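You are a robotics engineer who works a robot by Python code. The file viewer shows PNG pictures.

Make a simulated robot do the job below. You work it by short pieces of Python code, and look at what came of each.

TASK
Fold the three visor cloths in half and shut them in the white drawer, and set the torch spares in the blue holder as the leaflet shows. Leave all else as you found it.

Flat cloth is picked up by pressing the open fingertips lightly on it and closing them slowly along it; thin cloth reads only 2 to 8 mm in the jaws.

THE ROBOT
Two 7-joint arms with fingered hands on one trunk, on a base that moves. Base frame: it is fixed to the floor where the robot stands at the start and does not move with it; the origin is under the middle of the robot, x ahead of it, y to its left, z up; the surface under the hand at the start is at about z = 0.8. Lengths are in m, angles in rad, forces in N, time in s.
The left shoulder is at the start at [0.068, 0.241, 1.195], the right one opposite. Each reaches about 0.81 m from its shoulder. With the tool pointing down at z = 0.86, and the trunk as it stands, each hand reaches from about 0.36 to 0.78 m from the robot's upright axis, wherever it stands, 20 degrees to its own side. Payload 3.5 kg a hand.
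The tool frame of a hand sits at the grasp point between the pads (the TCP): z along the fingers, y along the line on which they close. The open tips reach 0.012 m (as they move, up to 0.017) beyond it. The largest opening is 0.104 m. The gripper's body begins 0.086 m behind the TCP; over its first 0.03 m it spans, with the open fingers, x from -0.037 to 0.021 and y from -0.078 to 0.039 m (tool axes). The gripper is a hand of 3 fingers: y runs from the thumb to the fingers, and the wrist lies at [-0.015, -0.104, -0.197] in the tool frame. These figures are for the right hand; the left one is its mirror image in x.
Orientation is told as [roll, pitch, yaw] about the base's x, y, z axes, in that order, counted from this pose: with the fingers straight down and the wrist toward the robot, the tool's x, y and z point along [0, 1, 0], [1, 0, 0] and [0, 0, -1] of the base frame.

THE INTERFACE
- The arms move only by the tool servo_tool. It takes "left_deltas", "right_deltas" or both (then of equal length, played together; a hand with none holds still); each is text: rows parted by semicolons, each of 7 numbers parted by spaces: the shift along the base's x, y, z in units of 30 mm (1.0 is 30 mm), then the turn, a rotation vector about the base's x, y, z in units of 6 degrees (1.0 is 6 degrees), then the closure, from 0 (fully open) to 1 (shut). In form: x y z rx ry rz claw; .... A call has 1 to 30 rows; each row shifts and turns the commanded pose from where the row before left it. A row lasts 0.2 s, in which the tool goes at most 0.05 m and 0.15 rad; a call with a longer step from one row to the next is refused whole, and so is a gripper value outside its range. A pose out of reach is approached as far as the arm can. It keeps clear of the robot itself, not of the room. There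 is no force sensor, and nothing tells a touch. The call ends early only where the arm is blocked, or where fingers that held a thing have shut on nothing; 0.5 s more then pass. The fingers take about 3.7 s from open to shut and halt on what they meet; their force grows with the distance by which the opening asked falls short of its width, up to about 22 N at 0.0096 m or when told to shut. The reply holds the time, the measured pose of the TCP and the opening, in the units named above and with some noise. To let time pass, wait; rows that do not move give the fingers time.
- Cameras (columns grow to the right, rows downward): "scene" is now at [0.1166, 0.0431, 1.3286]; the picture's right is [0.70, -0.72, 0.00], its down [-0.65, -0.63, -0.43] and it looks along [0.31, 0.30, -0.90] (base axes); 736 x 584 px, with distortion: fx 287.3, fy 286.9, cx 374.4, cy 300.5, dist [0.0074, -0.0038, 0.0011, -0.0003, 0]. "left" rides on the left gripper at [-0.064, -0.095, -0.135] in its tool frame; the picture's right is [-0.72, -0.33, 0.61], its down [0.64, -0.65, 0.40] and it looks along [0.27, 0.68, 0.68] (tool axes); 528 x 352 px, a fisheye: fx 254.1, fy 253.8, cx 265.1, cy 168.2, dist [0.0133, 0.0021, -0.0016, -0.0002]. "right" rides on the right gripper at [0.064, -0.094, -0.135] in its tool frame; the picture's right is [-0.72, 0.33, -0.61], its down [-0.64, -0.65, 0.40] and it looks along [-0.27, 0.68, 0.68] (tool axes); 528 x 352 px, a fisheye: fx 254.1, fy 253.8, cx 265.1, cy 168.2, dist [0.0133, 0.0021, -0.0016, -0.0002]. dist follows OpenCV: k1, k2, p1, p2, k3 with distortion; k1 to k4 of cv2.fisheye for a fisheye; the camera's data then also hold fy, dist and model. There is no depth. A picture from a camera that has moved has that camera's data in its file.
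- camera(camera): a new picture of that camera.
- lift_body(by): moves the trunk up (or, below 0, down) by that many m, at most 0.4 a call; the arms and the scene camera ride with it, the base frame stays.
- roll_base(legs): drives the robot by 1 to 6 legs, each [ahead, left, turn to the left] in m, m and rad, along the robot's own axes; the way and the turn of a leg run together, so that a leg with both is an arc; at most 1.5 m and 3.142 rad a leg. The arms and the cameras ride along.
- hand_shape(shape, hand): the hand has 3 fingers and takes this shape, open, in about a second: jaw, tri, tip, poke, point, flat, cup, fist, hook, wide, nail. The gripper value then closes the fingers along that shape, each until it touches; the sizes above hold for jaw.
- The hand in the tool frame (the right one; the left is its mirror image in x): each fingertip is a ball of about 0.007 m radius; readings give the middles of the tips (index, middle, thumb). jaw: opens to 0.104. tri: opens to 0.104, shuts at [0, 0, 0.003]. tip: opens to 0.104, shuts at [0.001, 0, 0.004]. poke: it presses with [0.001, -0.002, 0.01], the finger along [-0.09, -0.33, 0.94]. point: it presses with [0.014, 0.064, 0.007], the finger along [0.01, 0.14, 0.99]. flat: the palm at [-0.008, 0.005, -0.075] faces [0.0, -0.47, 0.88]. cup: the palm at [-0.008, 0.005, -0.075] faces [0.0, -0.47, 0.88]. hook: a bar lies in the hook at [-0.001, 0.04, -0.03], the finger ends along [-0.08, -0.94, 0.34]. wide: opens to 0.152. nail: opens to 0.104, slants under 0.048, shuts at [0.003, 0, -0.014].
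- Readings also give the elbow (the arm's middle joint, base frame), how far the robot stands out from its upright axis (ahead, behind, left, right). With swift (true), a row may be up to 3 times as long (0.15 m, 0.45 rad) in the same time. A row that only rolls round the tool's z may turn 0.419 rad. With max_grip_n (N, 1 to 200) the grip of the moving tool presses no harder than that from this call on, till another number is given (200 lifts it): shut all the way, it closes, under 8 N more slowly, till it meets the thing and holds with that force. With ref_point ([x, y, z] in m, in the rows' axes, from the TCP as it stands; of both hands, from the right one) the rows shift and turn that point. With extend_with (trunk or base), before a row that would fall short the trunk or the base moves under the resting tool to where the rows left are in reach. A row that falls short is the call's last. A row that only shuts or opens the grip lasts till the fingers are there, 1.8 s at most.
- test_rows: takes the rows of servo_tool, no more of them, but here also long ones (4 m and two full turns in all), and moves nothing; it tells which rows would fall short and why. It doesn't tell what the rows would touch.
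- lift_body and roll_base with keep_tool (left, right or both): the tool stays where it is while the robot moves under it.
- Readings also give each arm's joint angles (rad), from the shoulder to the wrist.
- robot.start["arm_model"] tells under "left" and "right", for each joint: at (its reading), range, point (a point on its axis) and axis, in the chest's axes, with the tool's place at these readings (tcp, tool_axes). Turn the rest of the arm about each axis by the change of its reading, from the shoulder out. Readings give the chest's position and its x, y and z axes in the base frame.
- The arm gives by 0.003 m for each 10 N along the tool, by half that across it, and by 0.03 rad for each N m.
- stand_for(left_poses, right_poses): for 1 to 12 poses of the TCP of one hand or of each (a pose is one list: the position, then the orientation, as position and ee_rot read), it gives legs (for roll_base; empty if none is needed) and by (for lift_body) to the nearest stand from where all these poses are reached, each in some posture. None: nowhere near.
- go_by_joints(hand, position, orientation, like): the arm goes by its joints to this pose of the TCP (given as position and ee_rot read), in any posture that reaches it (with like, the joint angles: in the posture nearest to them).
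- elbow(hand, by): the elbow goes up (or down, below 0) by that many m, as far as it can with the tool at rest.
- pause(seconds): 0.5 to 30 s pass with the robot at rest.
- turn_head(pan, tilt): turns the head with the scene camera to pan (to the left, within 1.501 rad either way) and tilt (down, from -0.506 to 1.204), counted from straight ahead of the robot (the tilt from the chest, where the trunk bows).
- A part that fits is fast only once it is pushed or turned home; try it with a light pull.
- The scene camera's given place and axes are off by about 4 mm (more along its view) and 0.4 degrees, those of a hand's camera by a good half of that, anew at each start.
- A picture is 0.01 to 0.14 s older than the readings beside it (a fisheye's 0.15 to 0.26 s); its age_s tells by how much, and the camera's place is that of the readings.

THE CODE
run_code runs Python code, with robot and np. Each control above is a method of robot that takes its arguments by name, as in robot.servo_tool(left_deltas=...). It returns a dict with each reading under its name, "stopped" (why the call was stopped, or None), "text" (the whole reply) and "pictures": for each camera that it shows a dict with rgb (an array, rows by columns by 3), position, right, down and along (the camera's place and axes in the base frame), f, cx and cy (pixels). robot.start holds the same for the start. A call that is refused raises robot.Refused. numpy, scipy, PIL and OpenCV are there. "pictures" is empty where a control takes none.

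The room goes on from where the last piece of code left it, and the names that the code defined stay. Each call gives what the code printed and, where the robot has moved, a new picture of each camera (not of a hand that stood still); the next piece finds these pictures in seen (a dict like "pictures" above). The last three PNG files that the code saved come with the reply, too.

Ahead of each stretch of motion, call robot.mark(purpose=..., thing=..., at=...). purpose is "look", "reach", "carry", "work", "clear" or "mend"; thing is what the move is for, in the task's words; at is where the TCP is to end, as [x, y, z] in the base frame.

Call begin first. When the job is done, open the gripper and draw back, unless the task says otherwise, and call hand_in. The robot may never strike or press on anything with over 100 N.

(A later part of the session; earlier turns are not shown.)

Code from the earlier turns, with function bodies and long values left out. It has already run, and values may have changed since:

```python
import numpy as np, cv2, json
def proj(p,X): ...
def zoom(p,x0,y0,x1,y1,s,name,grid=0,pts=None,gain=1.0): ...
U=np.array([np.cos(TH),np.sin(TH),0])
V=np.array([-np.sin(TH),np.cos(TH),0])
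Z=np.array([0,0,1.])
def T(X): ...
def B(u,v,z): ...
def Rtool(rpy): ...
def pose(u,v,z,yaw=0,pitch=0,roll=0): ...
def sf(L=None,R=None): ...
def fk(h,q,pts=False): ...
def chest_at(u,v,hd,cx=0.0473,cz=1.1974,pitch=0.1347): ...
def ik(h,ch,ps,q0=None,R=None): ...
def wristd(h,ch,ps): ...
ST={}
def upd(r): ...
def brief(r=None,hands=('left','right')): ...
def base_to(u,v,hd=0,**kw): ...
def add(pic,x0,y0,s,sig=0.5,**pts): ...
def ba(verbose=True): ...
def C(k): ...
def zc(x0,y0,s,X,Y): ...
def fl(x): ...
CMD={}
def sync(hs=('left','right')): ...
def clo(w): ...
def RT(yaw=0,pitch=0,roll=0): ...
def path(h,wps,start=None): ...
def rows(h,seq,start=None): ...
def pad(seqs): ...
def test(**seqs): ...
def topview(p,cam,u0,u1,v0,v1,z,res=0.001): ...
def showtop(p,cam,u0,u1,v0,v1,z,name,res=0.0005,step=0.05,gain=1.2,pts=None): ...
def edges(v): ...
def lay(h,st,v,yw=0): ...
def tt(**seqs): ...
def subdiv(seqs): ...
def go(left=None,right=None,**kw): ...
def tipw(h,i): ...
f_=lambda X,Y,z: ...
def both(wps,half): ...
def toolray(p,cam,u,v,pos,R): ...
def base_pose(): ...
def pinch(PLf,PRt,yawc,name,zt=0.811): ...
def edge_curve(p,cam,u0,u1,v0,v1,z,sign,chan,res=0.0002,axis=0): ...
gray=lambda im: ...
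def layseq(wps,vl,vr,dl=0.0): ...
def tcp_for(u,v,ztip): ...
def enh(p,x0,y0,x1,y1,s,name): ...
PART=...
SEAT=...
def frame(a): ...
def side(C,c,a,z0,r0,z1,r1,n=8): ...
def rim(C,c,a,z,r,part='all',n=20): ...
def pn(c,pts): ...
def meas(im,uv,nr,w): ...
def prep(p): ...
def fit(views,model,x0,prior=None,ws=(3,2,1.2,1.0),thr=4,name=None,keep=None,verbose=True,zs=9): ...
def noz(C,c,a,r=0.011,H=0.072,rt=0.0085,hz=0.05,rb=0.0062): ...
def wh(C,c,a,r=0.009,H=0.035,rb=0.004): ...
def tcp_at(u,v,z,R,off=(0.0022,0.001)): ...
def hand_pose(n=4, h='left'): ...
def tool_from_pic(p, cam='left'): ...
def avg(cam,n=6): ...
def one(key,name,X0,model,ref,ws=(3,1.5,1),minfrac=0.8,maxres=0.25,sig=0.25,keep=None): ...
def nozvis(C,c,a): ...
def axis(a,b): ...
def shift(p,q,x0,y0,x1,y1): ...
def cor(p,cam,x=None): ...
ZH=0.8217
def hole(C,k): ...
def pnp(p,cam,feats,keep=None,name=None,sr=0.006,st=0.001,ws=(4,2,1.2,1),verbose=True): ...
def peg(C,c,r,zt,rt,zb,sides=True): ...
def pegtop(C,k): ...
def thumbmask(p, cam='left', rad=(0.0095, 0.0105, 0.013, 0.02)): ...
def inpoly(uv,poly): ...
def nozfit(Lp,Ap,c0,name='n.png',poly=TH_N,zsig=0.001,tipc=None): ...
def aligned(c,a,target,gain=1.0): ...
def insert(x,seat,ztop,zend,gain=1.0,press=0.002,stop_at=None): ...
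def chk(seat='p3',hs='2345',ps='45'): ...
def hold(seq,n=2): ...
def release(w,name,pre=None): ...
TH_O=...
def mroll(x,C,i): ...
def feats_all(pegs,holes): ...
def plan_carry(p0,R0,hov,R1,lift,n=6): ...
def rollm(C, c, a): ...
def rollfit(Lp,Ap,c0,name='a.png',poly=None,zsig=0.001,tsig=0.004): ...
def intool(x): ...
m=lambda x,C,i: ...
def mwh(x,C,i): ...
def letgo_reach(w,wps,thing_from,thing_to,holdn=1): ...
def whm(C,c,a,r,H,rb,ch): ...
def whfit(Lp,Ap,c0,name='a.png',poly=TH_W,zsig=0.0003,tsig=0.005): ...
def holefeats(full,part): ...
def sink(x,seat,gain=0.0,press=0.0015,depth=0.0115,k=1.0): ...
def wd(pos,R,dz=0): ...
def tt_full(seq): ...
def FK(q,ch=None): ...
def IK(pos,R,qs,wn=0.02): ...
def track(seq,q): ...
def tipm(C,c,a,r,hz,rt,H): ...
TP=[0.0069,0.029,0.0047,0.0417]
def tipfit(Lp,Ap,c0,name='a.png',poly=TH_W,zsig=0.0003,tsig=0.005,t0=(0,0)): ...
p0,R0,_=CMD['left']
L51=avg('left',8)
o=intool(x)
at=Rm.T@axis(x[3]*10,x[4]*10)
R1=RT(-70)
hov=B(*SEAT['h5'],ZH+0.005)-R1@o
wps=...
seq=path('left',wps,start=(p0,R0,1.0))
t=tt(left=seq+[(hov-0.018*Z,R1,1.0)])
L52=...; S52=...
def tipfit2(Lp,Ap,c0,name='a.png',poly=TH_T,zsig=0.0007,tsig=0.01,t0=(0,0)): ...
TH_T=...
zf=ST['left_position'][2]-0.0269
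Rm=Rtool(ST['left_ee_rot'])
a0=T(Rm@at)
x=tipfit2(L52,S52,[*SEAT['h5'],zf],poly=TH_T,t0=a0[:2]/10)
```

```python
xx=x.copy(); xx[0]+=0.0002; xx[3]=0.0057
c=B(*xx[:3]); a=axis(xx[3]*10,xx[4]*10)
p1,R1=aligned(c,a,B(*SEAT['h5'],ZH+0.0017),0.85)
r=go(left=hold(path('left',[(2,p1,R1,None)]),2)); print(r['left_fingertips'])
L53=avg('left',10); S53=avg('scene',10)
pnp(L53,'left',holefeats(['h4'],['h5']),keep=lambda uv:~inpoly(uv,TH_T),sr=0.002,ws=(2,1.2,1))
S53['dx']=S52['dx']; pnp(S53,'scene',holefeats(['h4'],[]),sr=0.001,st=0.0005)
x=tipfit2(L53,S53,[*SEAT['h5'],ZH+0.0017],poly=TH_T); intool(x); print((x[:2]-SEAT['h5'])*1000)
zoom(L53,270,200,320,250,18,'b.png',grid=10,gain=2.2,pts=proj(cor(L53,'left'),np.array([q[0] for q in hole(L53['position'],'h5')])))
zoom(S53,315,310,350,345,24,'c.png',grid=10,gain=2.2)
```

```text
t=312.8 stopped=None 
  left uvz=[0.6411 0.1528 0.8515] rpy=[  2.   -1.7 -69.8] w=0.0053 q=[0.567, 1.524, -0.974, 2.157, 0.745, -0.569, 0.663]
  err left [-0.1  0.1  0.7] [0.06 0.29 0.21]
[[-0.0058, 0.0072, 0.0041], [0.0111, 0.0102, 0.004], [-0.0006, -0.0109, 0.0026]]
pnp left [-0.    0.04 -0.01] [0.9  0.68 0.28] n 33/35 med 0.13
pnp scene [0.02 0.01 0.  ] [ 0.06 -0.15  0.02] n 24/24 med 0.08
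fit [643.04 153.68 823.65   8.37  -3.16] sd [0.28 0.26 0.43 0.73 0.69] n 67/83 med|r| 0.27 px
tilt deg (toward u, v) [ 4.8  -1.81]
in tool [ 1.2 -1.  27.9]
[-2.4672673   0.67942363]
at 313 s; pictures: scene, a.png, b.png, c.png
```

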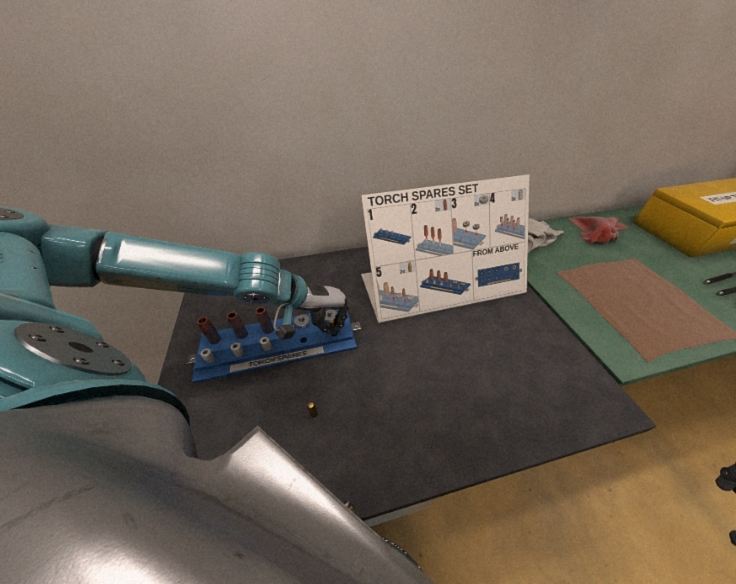

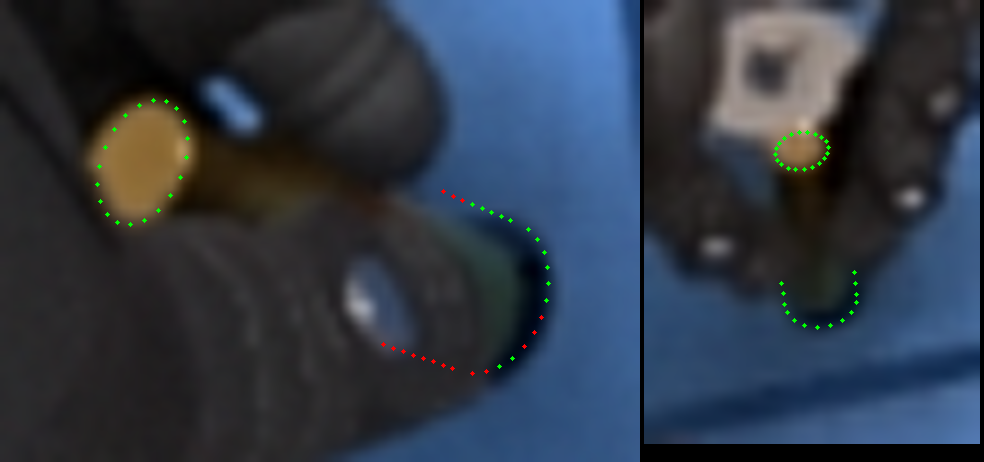

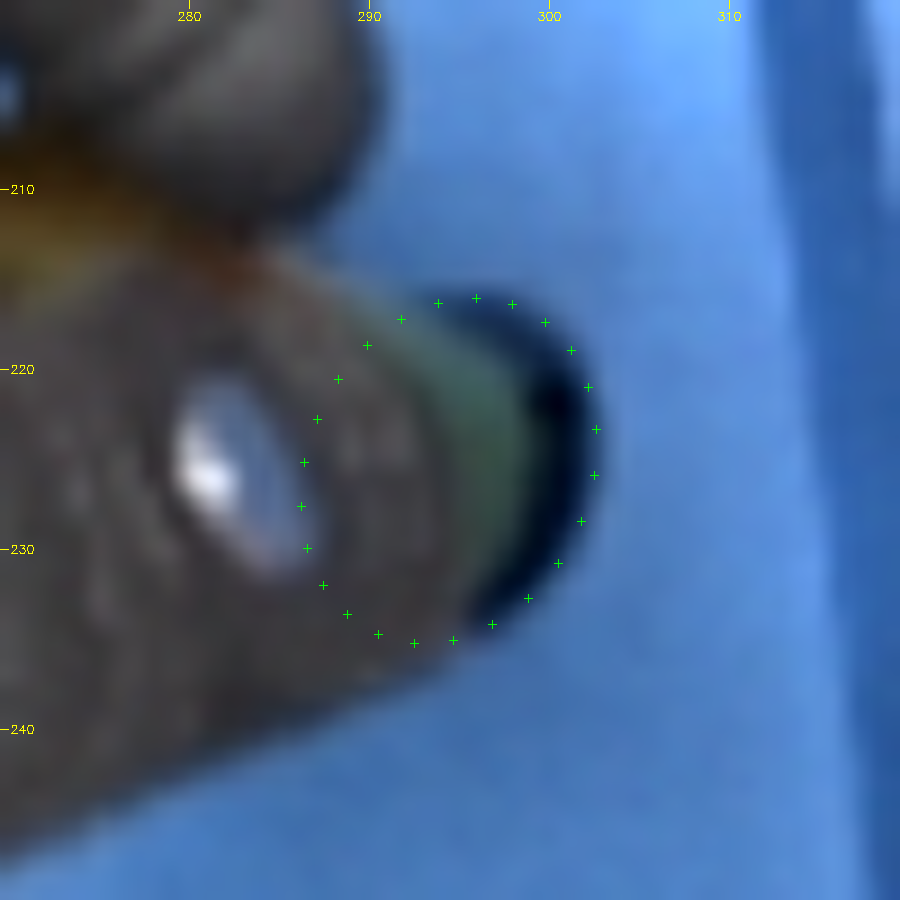

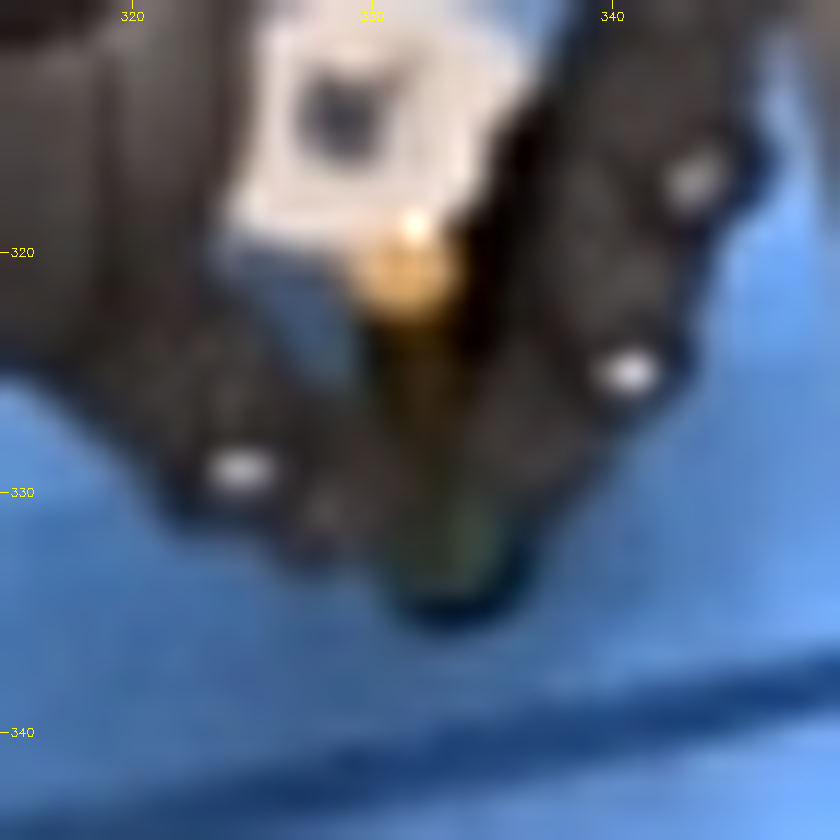

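```python
def carry_pose(x,La,Lb):
    a,b=cor(La,'left'),cor(Lb,'left'); Ma=np.stack([a['right'],a['down'],a['along']],1); Mb=np.stack([b['right'],b['down'],b['along']],1)
    c=np.array(b['position'])+Mb@Ma.T@(B(*x[:3])-a['position']); ax=T(Mb@Ma.T@axis(x[3]*10,x[4]*10))
    M=np.stack([U,V,Z]); return np.r_[M@c,ax[:2]/10]
print(shift(L52,L53,248,200,268,219))
xp=carry_pose(xx,L52,L53); print((xp[:2]-SEAT['h5'])*1000,xp[2]-ZH,np.degrees(xp[3:]*10))
def tipfit3(Lp,x0,name='a.png',poly=TH_T,zsig=0.0003):
    # edges from the brass colour (green minus blue), so that the dark hole and the blue block do not count
    Q=dict(Lp); im=Lp['rgb'].astype(np.float32); g=np.clip((im[...,1]+0.3*im[...,0]-im[...,2])*3+100,0,255); Q['rgb']=np.repeat(g[...,None],3,2).astype(np.uint8); Q.pop('prep',None)
    return Q
m=lambda x,C,i:rim(C,B(*x[:3]),axis(x[3]*10,x[4]*10),TP[3]-0.0003,TP[2]+0.0002,'all',20)+rim(C,B(*x[:3]),axis(x[3]*10,x[4]*10),0.0005,TP[0],'near',24)+side(C,B(*x[:3]),axis(x[3]*10,x[4]*10),0.0,TP[0],0.012,TP[0],8)
cl=cor(L53,'left'); zoom(L53,245,195,315,245,14,'b.png',grid=10,gain=2.2,pts=proj(cl,np.array([q[0] for q in m(xp,cl['position'],0)])))
cs=cor(S53,'scene'); zoom(S53,315,310,350,345,24,'c.png',grid=10,gain=2.2,pts=proj(cs,np.array([q[0] for q in m(xp,cs['position'],0)])))
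```

```text
(array([-0.11,  0.08], dtype=float32), 0.992)
[-0.08890096 -0.00370676] 0.00283146953916924 [ 0.81360007 -0.13750987]
at 313 s; pictures: b.png, c.png
```

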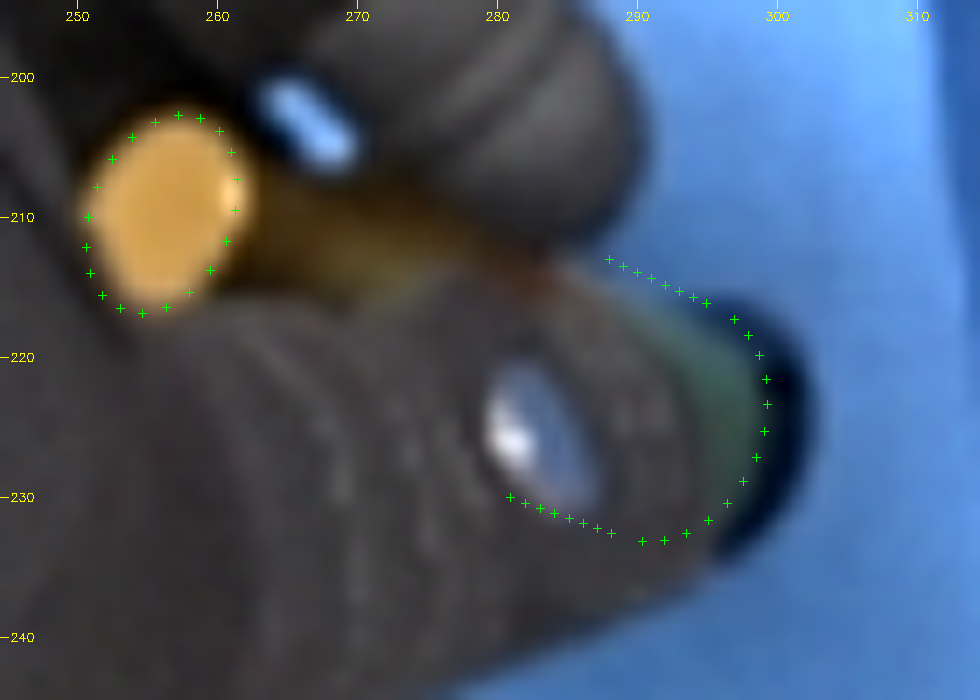

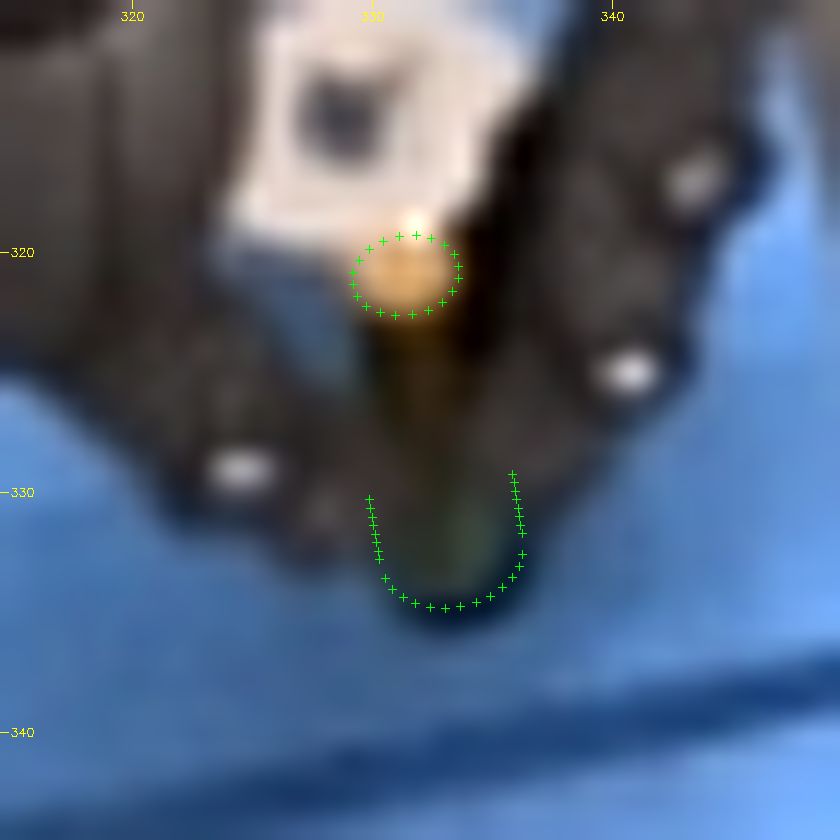

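```python
def sink2(x,seat,Lref,press=0.0012,depth=0.0115):
    p,R,c=CMD['left']; d=np.array(SEAT[seat])-x[:2]
    p1=p+B(d[0],d[1],-0.0005); z=lambda zf:p1+(zf-(x[2]-0.0005))*Z
    r=go(left=hold(path('left',[(1,p1,R,None),(2,z(ZH-0.003),None,None)]),1))
    La=avg('left',4); sft,cc=shift(Lref,La,248,200,268,219); ez=r['left_position'][2]-CMD['left'][0][2]; print('top shift',sft,cc,'ez',ez)
    if ez<0.0014 and np.abs(sft).max()<0.8 and not r['stopped']:
        r=go(left=hold(path('left',[(3,z(ZH-depth-press),None,None)]),1))
        La=avg('left',4); print('top shift',shift(Lref,La,248,200,268,219))
    return r
xs_=xp.copy(); xs_[0]+=0.0002; xs_[1]+=0.0003
robot.mark(purpose="carry", thing="brass tip (torch spare)", at=list(CMD['left'][0]-0.014*Z))
r=sink2(xs_,'h5',L53); print(r['left_fingertips'])
L54=avg('left',6); S54=avg('scene',6)
zoom(L54,245,195,315,245,14,'b.png',grid=10,gain=2.2)
zoom(S54,305,305,360,350,18,'c.png',grid=10,gain=2.0)
```

```text
t=313.7 stopped=None 
  left uvz=[0.6413 0.1522 0.8451] rpy=[  2.   -1.7 -69.8] w=0.0053 q=[0.559, 1.508, -0.977, 2.143, 0.726, -0.564, 0.668]
  err left [ 0.2 -0.2  0.1] [0.06 0.29 0.21]
top shift [0.02 0.05] 0.995 ez 0.00013190102994298236
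t=314.6 stopped=None 
  left uvz=[0.6409 0.1517 0.8362] rpy=[  2.   -1.7 -69.8] w=0.0041 q=[0.546, 1.489, -0.986, 2.126, 0.695, -0.553, 0.681]
  err left [-0.2 -0.7  0.9] [0.06 0.29 0.21]
top shift (array([0.45, 0.09], dtype=float32), 0.932)
[[-0.0058, 0.0072, 0.0041], [0.0111, 0.0102, 0.004], [0.0007, -0.0103, 0.0027]]
at 315 s; pictures: scene, left, b.png, c.png
```

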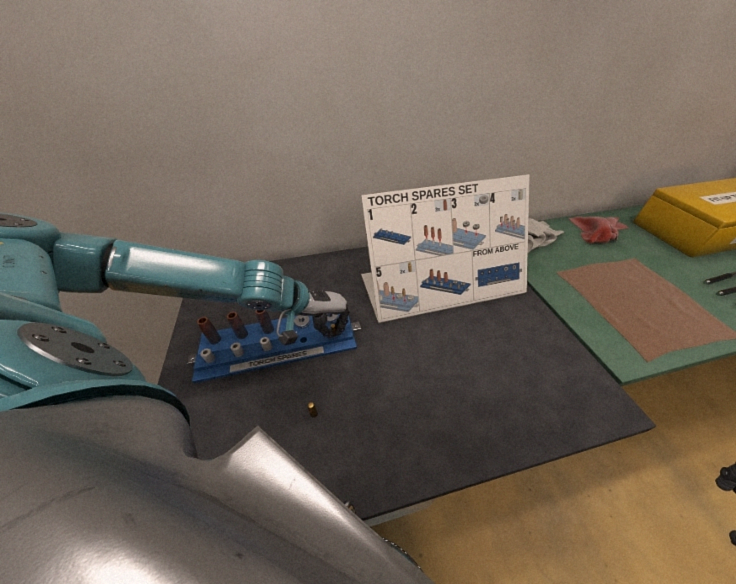

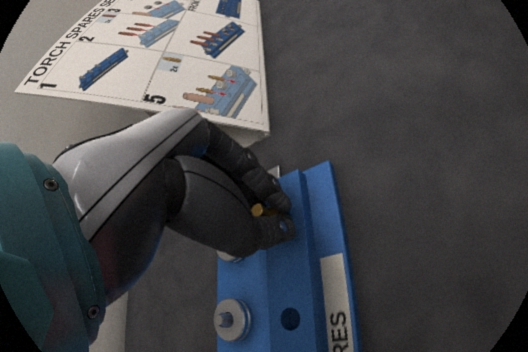

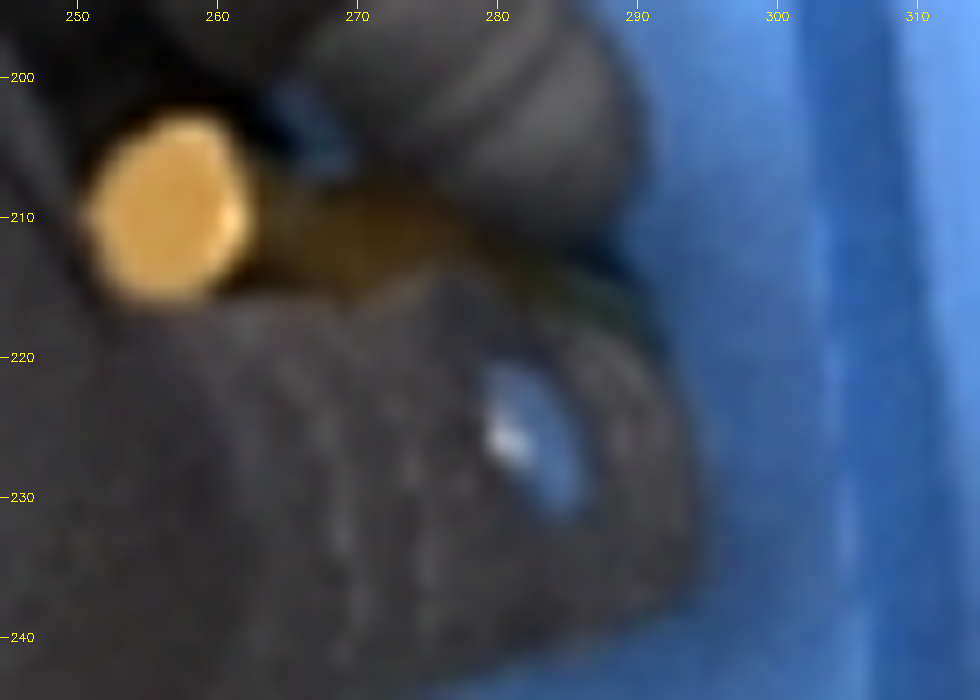

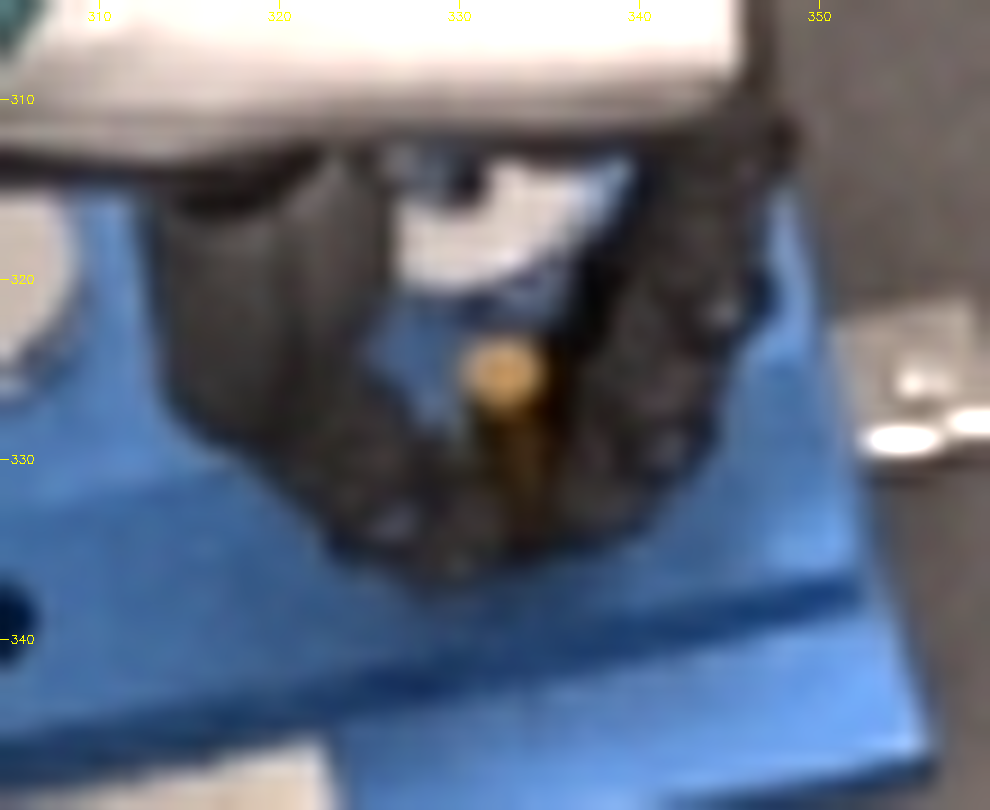

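```python
p,R,c=CMD['left']; q0=np.array(ST['left_joint angles'])
w=clo(0.030); w2=clo(0.034); res={}
for yaw in(-110,-120,-130,-140):
    R2=RT(yaw); g2=tcp_at(*PART['t2'],0.827,R2,(0.0018,0.0))
    d=(g2-p)*[1,1,0]
    wps=[(3,p+0.033*Z,None,w),(3,p+0.038*Z+0.2*d,RT(-70+(yaw+70)*0.35),w),(5,g2+0.04*Z-0.05*d,R2,w2),(2,g2+0.024*Z,None,w2),(3,g2,None,w2)]
    s2=path('left',wps,start=(p,R,w)); res[yaw]=wps
    back=path('left',[(2,g2+0.03*Z,None,1),(6,B(*SEAT['h4'],0.86),RT(-80),1),(2,B(*SEAT['h4'],0.836),None,1)],start=s2[-1])
    tr=track(s2,q0); print(yaw,tt(left=s2+back)[:140],tr[-1].round(2),tr[:,3].max().round(2),min(wd(q[0],q[1]) for q in s2).round(3))
```

```text
-110 every row is in reach [ 0.45  1.66 -1.21  2.42  0.94 -0.31 -0.09  0.  ] 2.49 0.241
-120 every row is in reach [ 0.44  1.64 -1.13  2.37  1.39 -0.38 -0.63  0.  ] 2.44 0.255
-130 every row is in reach [ 0.47  1.6  -1.11  2.32  1.63 -0.51 -0.97  0.  ] 2.39 0.268
-140 every row is in reach [ 0.49  1.55 -1.07  2.28  1.74 -0.67 -1.17  0.  ] 2.34 0.281
at 315 s; pictures: scene
```

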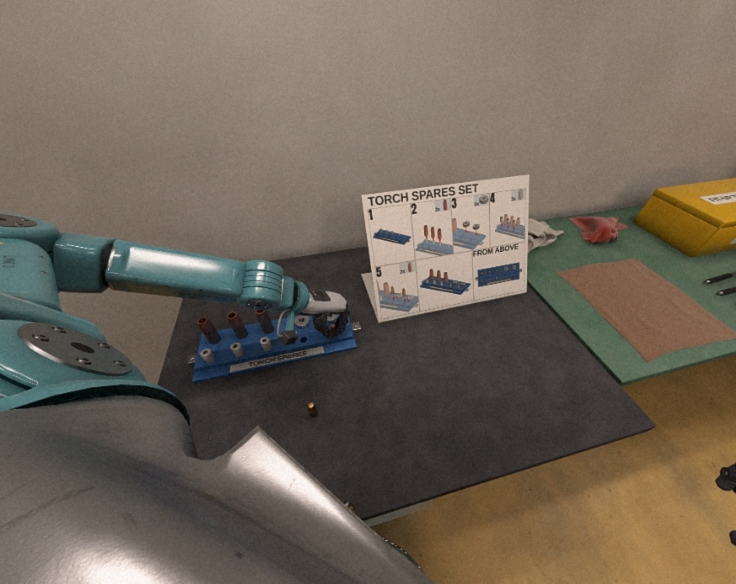

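```python
wps=res[-120]
r=letgo_reach(w,wps,"brass tip (torch spare)","brass tip (torch spare)"); print(r['left_fingertips'])
L55=avg('left',8); S55=avg('scene',8)
x=tipfit(L55,None,[*PART['t2'],0.8002],poly=TH_O,zsig=0.0001,tsig=0.0003); intool(x)
zoom(S55,190,290,370,440,5,'c.png',grid=10,gain=1.5)
```

```text
opened 0.0292 None
t=319.8 stopped=None 
  left uvz=[0.4769 0.2216 0.827 ] rpy=[  -0.1   -0.1 -119.9] w=0.0331 q=[0.401, 1.641, -1.098, 2.368, 1.405, -0.379, -0.642]
  err left [ 0.6 -0.1  0. ] [-0.01  0.16  0.1 ]
[[-0.0059, 0.0229, 0.0038], [0.0108, 0.0237, 0.0035], [0.0007, -0.0249, 0.0035]]
fit [479.96 219.6  800.18  -0.19   0.07] sd [0.09 0.15 0.1  0.29 0.28] n 61/61 med|r| 0.16 px
tilt deg (toward u, v) [-0.11  0.04]
in tool [ 3.7  0.1 26.8]
at 320 s; pictures: scene, left, a.png, c.png
```

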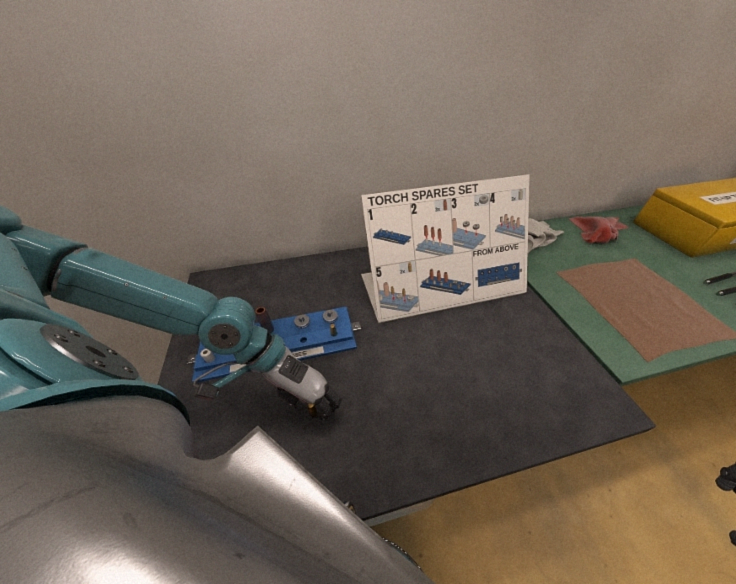

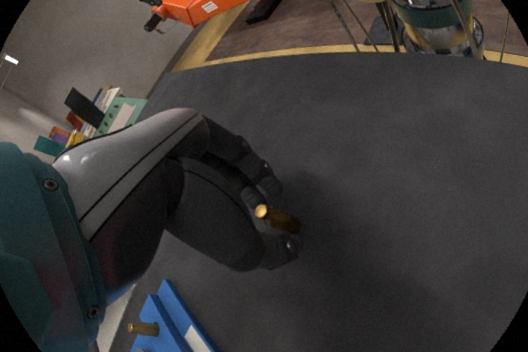

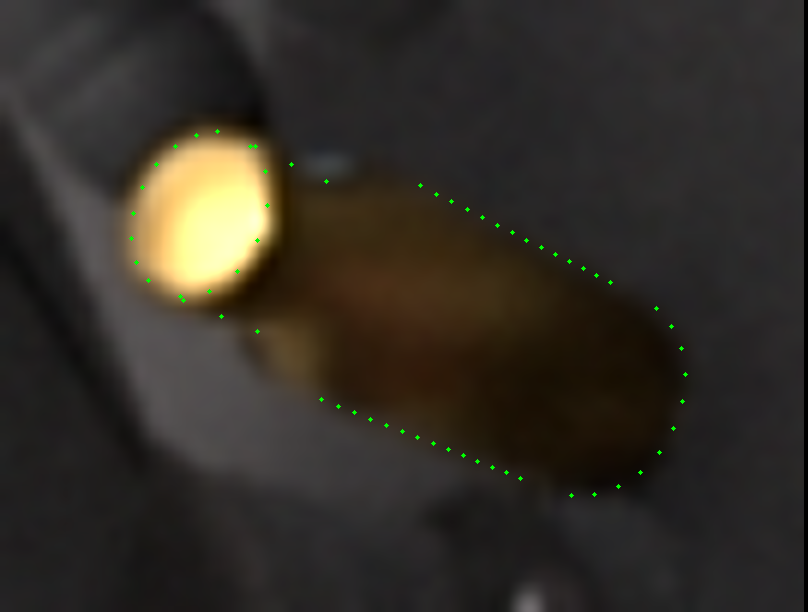

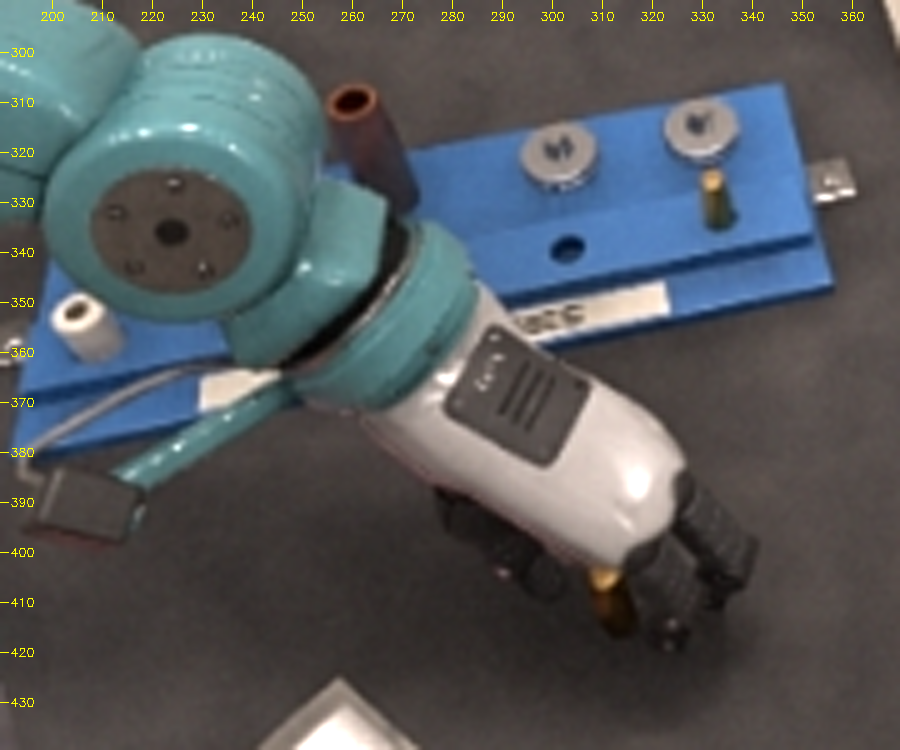

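```python
p0,R0,c0=CMD['left']; p0=p0+R0[:,0]*0.0015
r=go(left=[(p0,R0,clo(0.028)),(p0,R0,1.0)],max_grip_n=9); print(r['left_fingertips'])
L56=avg('left',8); S56=avg('scene',8)
x=tipfit(L56,None,[0.480,0.2196,0.8002],poly=TH_T,zsig=0.0002,name='a.png'); o=intool(x)
Rm=Rtool(ST['left_ee_rot']); at=Rm.T@axis(x[3]*10,x[4]*10); print('axis in tool',at)
zoom(L56,230,170,330,270,9,'b.png',grid=10,gain=2.2)
```

```text
t=321.9 stopped=None 
  left uvz=[0.4778 0.2211 0.8273] rpy=[  -0.1   -0.1 -119.9] w=0.0044 q=[0.403, 1.641, -1.098, 2.367, 1.414, -0.38, -0.649]
  err left [0.2 0.2 0.3] [-0.01  0.16  0.1 ]
[[-0.0066, 0.0089, 0.0034], [0.0105, 0.0083, 0.0041], [-0.0002, -0.0119, 0.003]]
fit [480.34 219.08 800.19  -0.86  -0.08] sd [0.14 0.22 0.2  0.52 0.59] n 39/61 med|r| 0.14 px
tilt deg (toward u, v) [-0.5  -0.05]
in tool [ 3.3  0.5 27.1]
axis in tool [-0.00909641  0.00699079 -0.99993419]
at 322 s; pictures: scene, left, a.png, b.png
```

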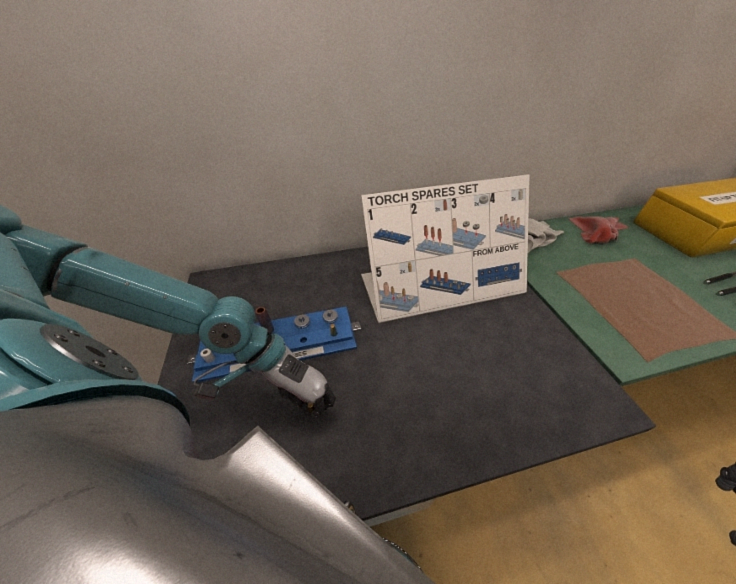

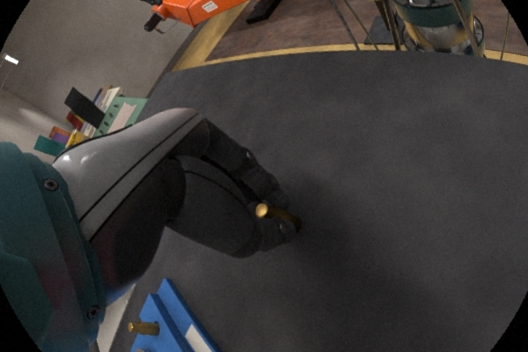

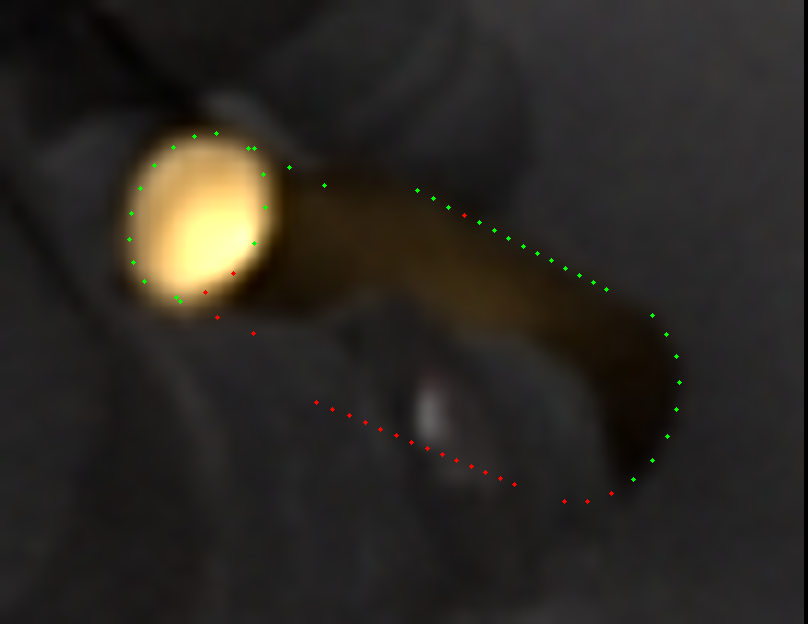

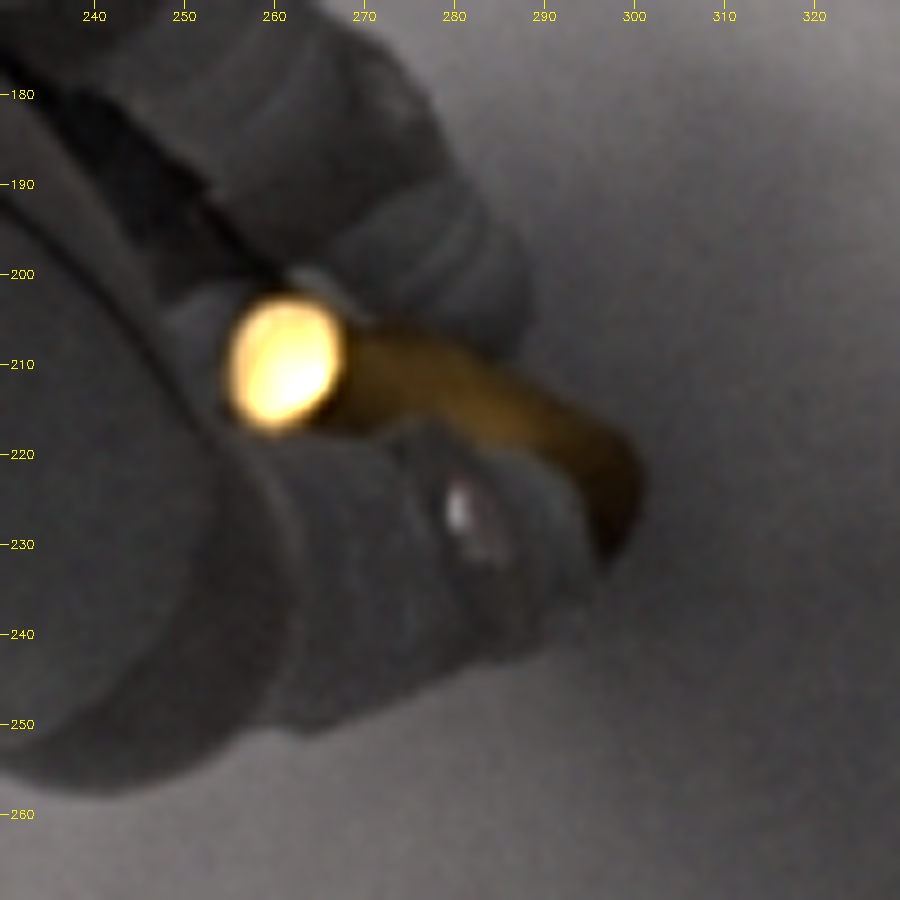

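```python
R1=RT(-72); o2=o-[0.0007,0.0007,0]; hov=B(*SEAT['h4'],ZH+0.0042)-R1@o2
d=(hov-p0)*[1,1,0]
wps=[(3,p0+0.024*Z+0.07*d,RT(-118),1.0),(4,p0+0.04*Z+0.6*d,RT(-92),1.0),(3,hov+0.009*Z-0.03*d,R1,1.0),(2,hov,None,1.0)]
seq=path('left',wps); t=tt(left=seq+[(hov-0.018*Z,R1,1.0)]); print(t); print(np.array([np.r_[T(q[0]),wd(q[0],q[1])] for q in seq]).round(3))
if 'every' in t:
    robot.mark(purpose="carry", thing="brass tip (torch spare)", at=list(hov-0.016*Z))
    r=go(left=hold(seq,2)); print(r['left_fingertips'])
    L57=avg('left',10); S57=avg('scene',10)
    print(shift(L56,L57,250,200,272,220))
    pnp(L57,'left',holefeats([],['h4']),keep=lambda uv:~inpoly(uv,TH_T),sr=0.001,st=0.0008)
    S57['dx']=S53['dx']
    xp=carry_pose(x,L56,L57); print('carried',(xp[:2]-SEAT['h4'])*1000,xp[2]-ZH,np.degrees(xp[3:]*10))
    cl=cor(L57,'left'); zoom(L57,245,195,315,245,14,'b.png',grid=10,gain=2.2,pts=proj(cl,np.array([q[0] for q in m(xp,cl['position'],0)+hole(cl['position'],'h4')])))
    cs=cor(S57,'scene'); zoom(S57,283,313,320,350,24,'c.png',grid=10,gain=2.2,pts=proj(cs,np.array([q[0] for q in m(xp,cs['position'],0)])))
```

```text
every row is in reach
[[0.48  0.221 0.834 0.271]
 [0.484 0.221 0.843 0.267]
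 [0.489 0.221 0.851 0.266]
 [0.503 0.221 0.856 0.269]
 [0.526 0.221 0.862 0.277]
 [0.553 0.221 0.866 0.286]
 [0.577 0.222 0.867 0.295]
 [0.602 0.222 0.866 0.304]
 [0.626 0.222 0.864 0.312]
 [0.639 0.222 0.862 0.319]
 [0.642 0.222 0.857 0.324]
 [0.644 0.222 0.853 0.328]]
t=325.0 stopped=None 
  left uvz=[0.6438 0.2215 0.8531] rpy=[ -0.2  -0.1 -72.2] w=0.0044 q=[0.625, 1.745, -1.175, 2.147, 1.012, -0.293, 0.4]
  err left [ 0.1 -0.4  0.1] [-0.13  0.22 -0.17]
[[-0.0059, 0.0095, 0.0041], [0.0107, 0.0072, 0.0034], [-0.0006, -0.0122, 0.0036]]
(array([-0.26,  0.47], dtype=float32), 0.868)
pnp left [-0.01  0.01 -0.  ] [ 1.11  0.48 -0.16] n 9/11 med 0.14
carried [-0.05528782 -0.90451784] 0.0035469557511061955 [-0.14323945 -0.41825919]
at 325 s; pictures: scene, left, b.png, c.png
```

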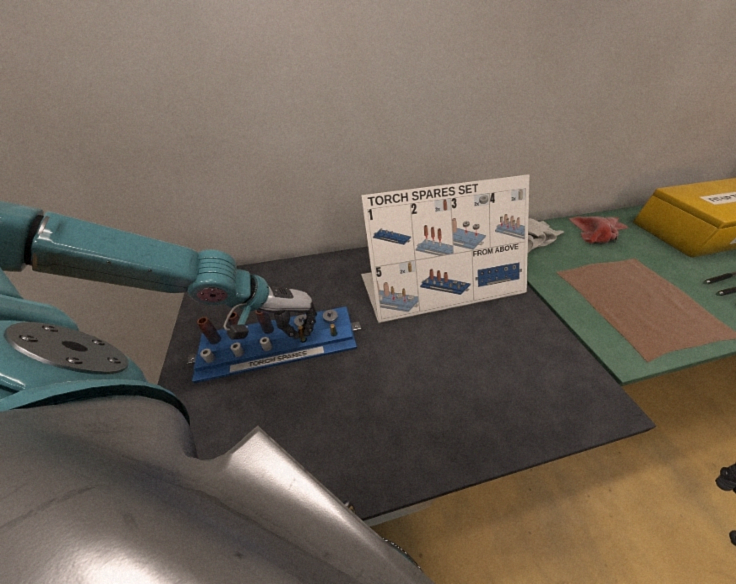

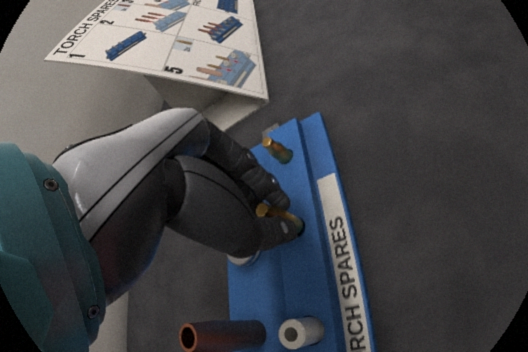

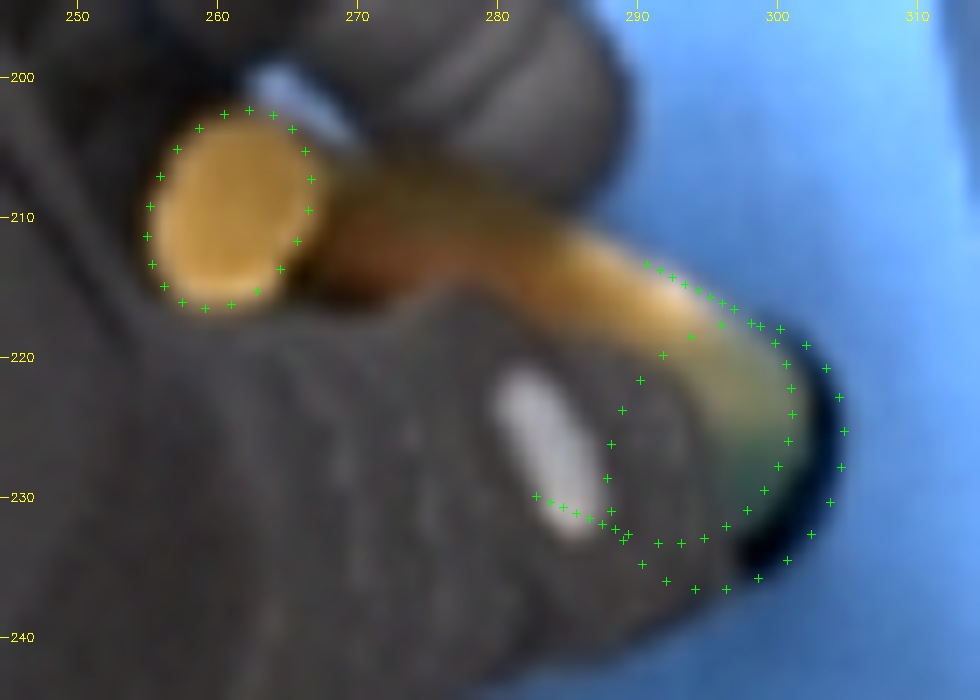

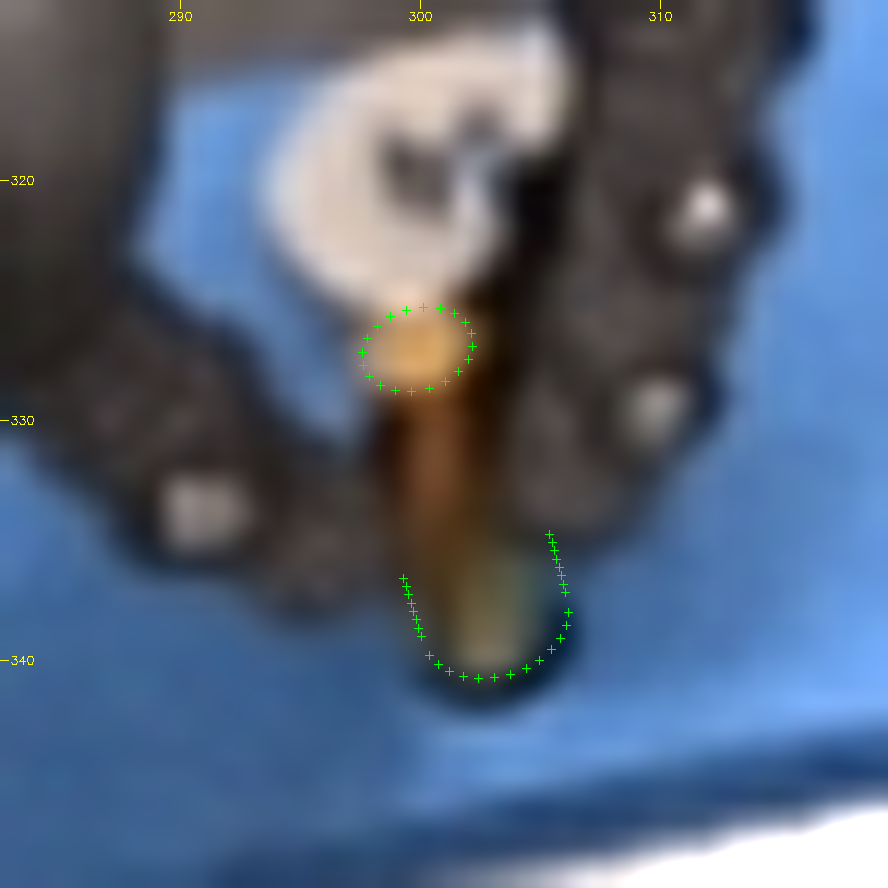

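```python
x0=xp.copy(); x0[0]-=0.0007; x0[1]+=0.0004
xf=tipfit2(L57,S57,x0[:3],poly=TH_T,t0=(0.0015,-0.001),zsig=0.0004); intool(xf); print((xf[:2]-SEAT['h4'])*1000,xf[2]-ZH)
xg=tipfit2(L57,None,x0[:3],poly=TH_T,t0=(0.0015,-0.001),zsig=0.0001,name='b.png'); print((xg[:2]-SEAT['h4'])*1000)
```

```text
fit [645.27 223.03 825.27   1.01  -3.13] sd [0.18 0.18 0.28 0.48 0.44] n 70/83 med|r| 0.21 px
tilt deg (toward u, v) [ 0.58 -1.79]
in tool [ 1.9 -1.  27.8]
[-0.88794169  0.02980045] 0.00356731140052835
fit [645.33 223.07 825.26   0.66  -3.24] sd [0.14 0.14 0.1  0.45 0.45] n 36/49 med|r| 0.19 px
tilt deg (toward u, v) [ 0.38 -1.85]
[-0.82975646  0.06901526]
at 325 s; pictures: a.png, b.png
```

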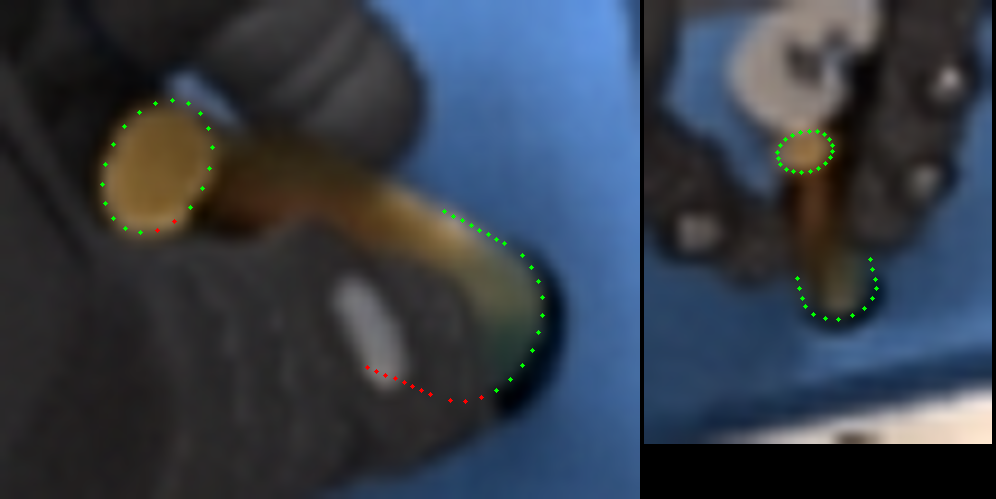

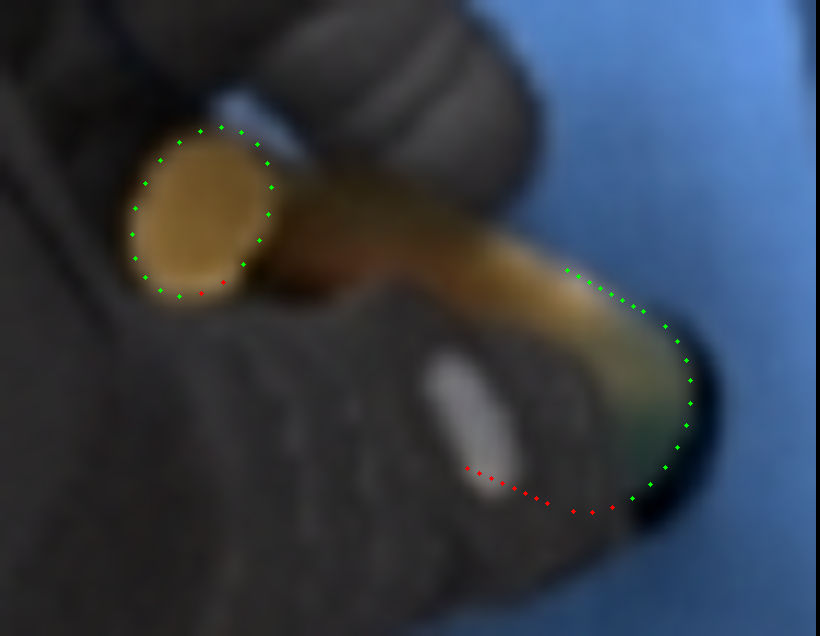

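```python
xs_=xf.copy(); xs_[0]+=0.0001; xs_[1]-=0.0001
robot.mark(purpose="carry", thing="brass tip (torch spare)", at=list(CMD['left'][0]-0.015*Z))
r=sink2(xs_,'h4',L57,press=0.0018); print(r['left_fingertips'])
L58=avg('left',6); S58=avg('scene',6)
zoom(L58,245,195,315,245,14,'b.png',grid=10,gain=2.2)
zoom(S58,275,305,350,355,14,'c.png',grid=10,gain=2.0)
```

```text
t=325.9 stopped=None 
  left uvz=[0.6446 0.2216 0.8466] rpy=[ -0.3  -0.1 -72.2] w=0.0044 q=[0.623, 1.73, -1.187, 2.131, 0.988, -0.286, 0.412]
  err left [ 0.1 -0.4  0.2] [-0.14  0.28 -0.17]
top shift [-0.41 -0.2 ] 0.981 ez 0.00016262721595661223
t=326.8 stopped=None 
  left uvz=[0.6448 0.2214 0.8373] rpy=[ -0.3  -0.2 -72.2] w=0.0046 q=[0.625, 1.705, -1.208, 2.112, 0.937, -0.276, 0.447]
  err left [ 0.2 -0.7  1.2] [-0.2   0.27 -0.17]
top shift (array([-0.48, -0.15], dtype=float32), 0.977)
[[-0.0059, 0.0095, 0.0041], [0.0107, 0.0072, 0.0034], [-0.0006, -0.0122, 0.0036]]
at 327 s; pictures: scene, left, b.png, c.png
```

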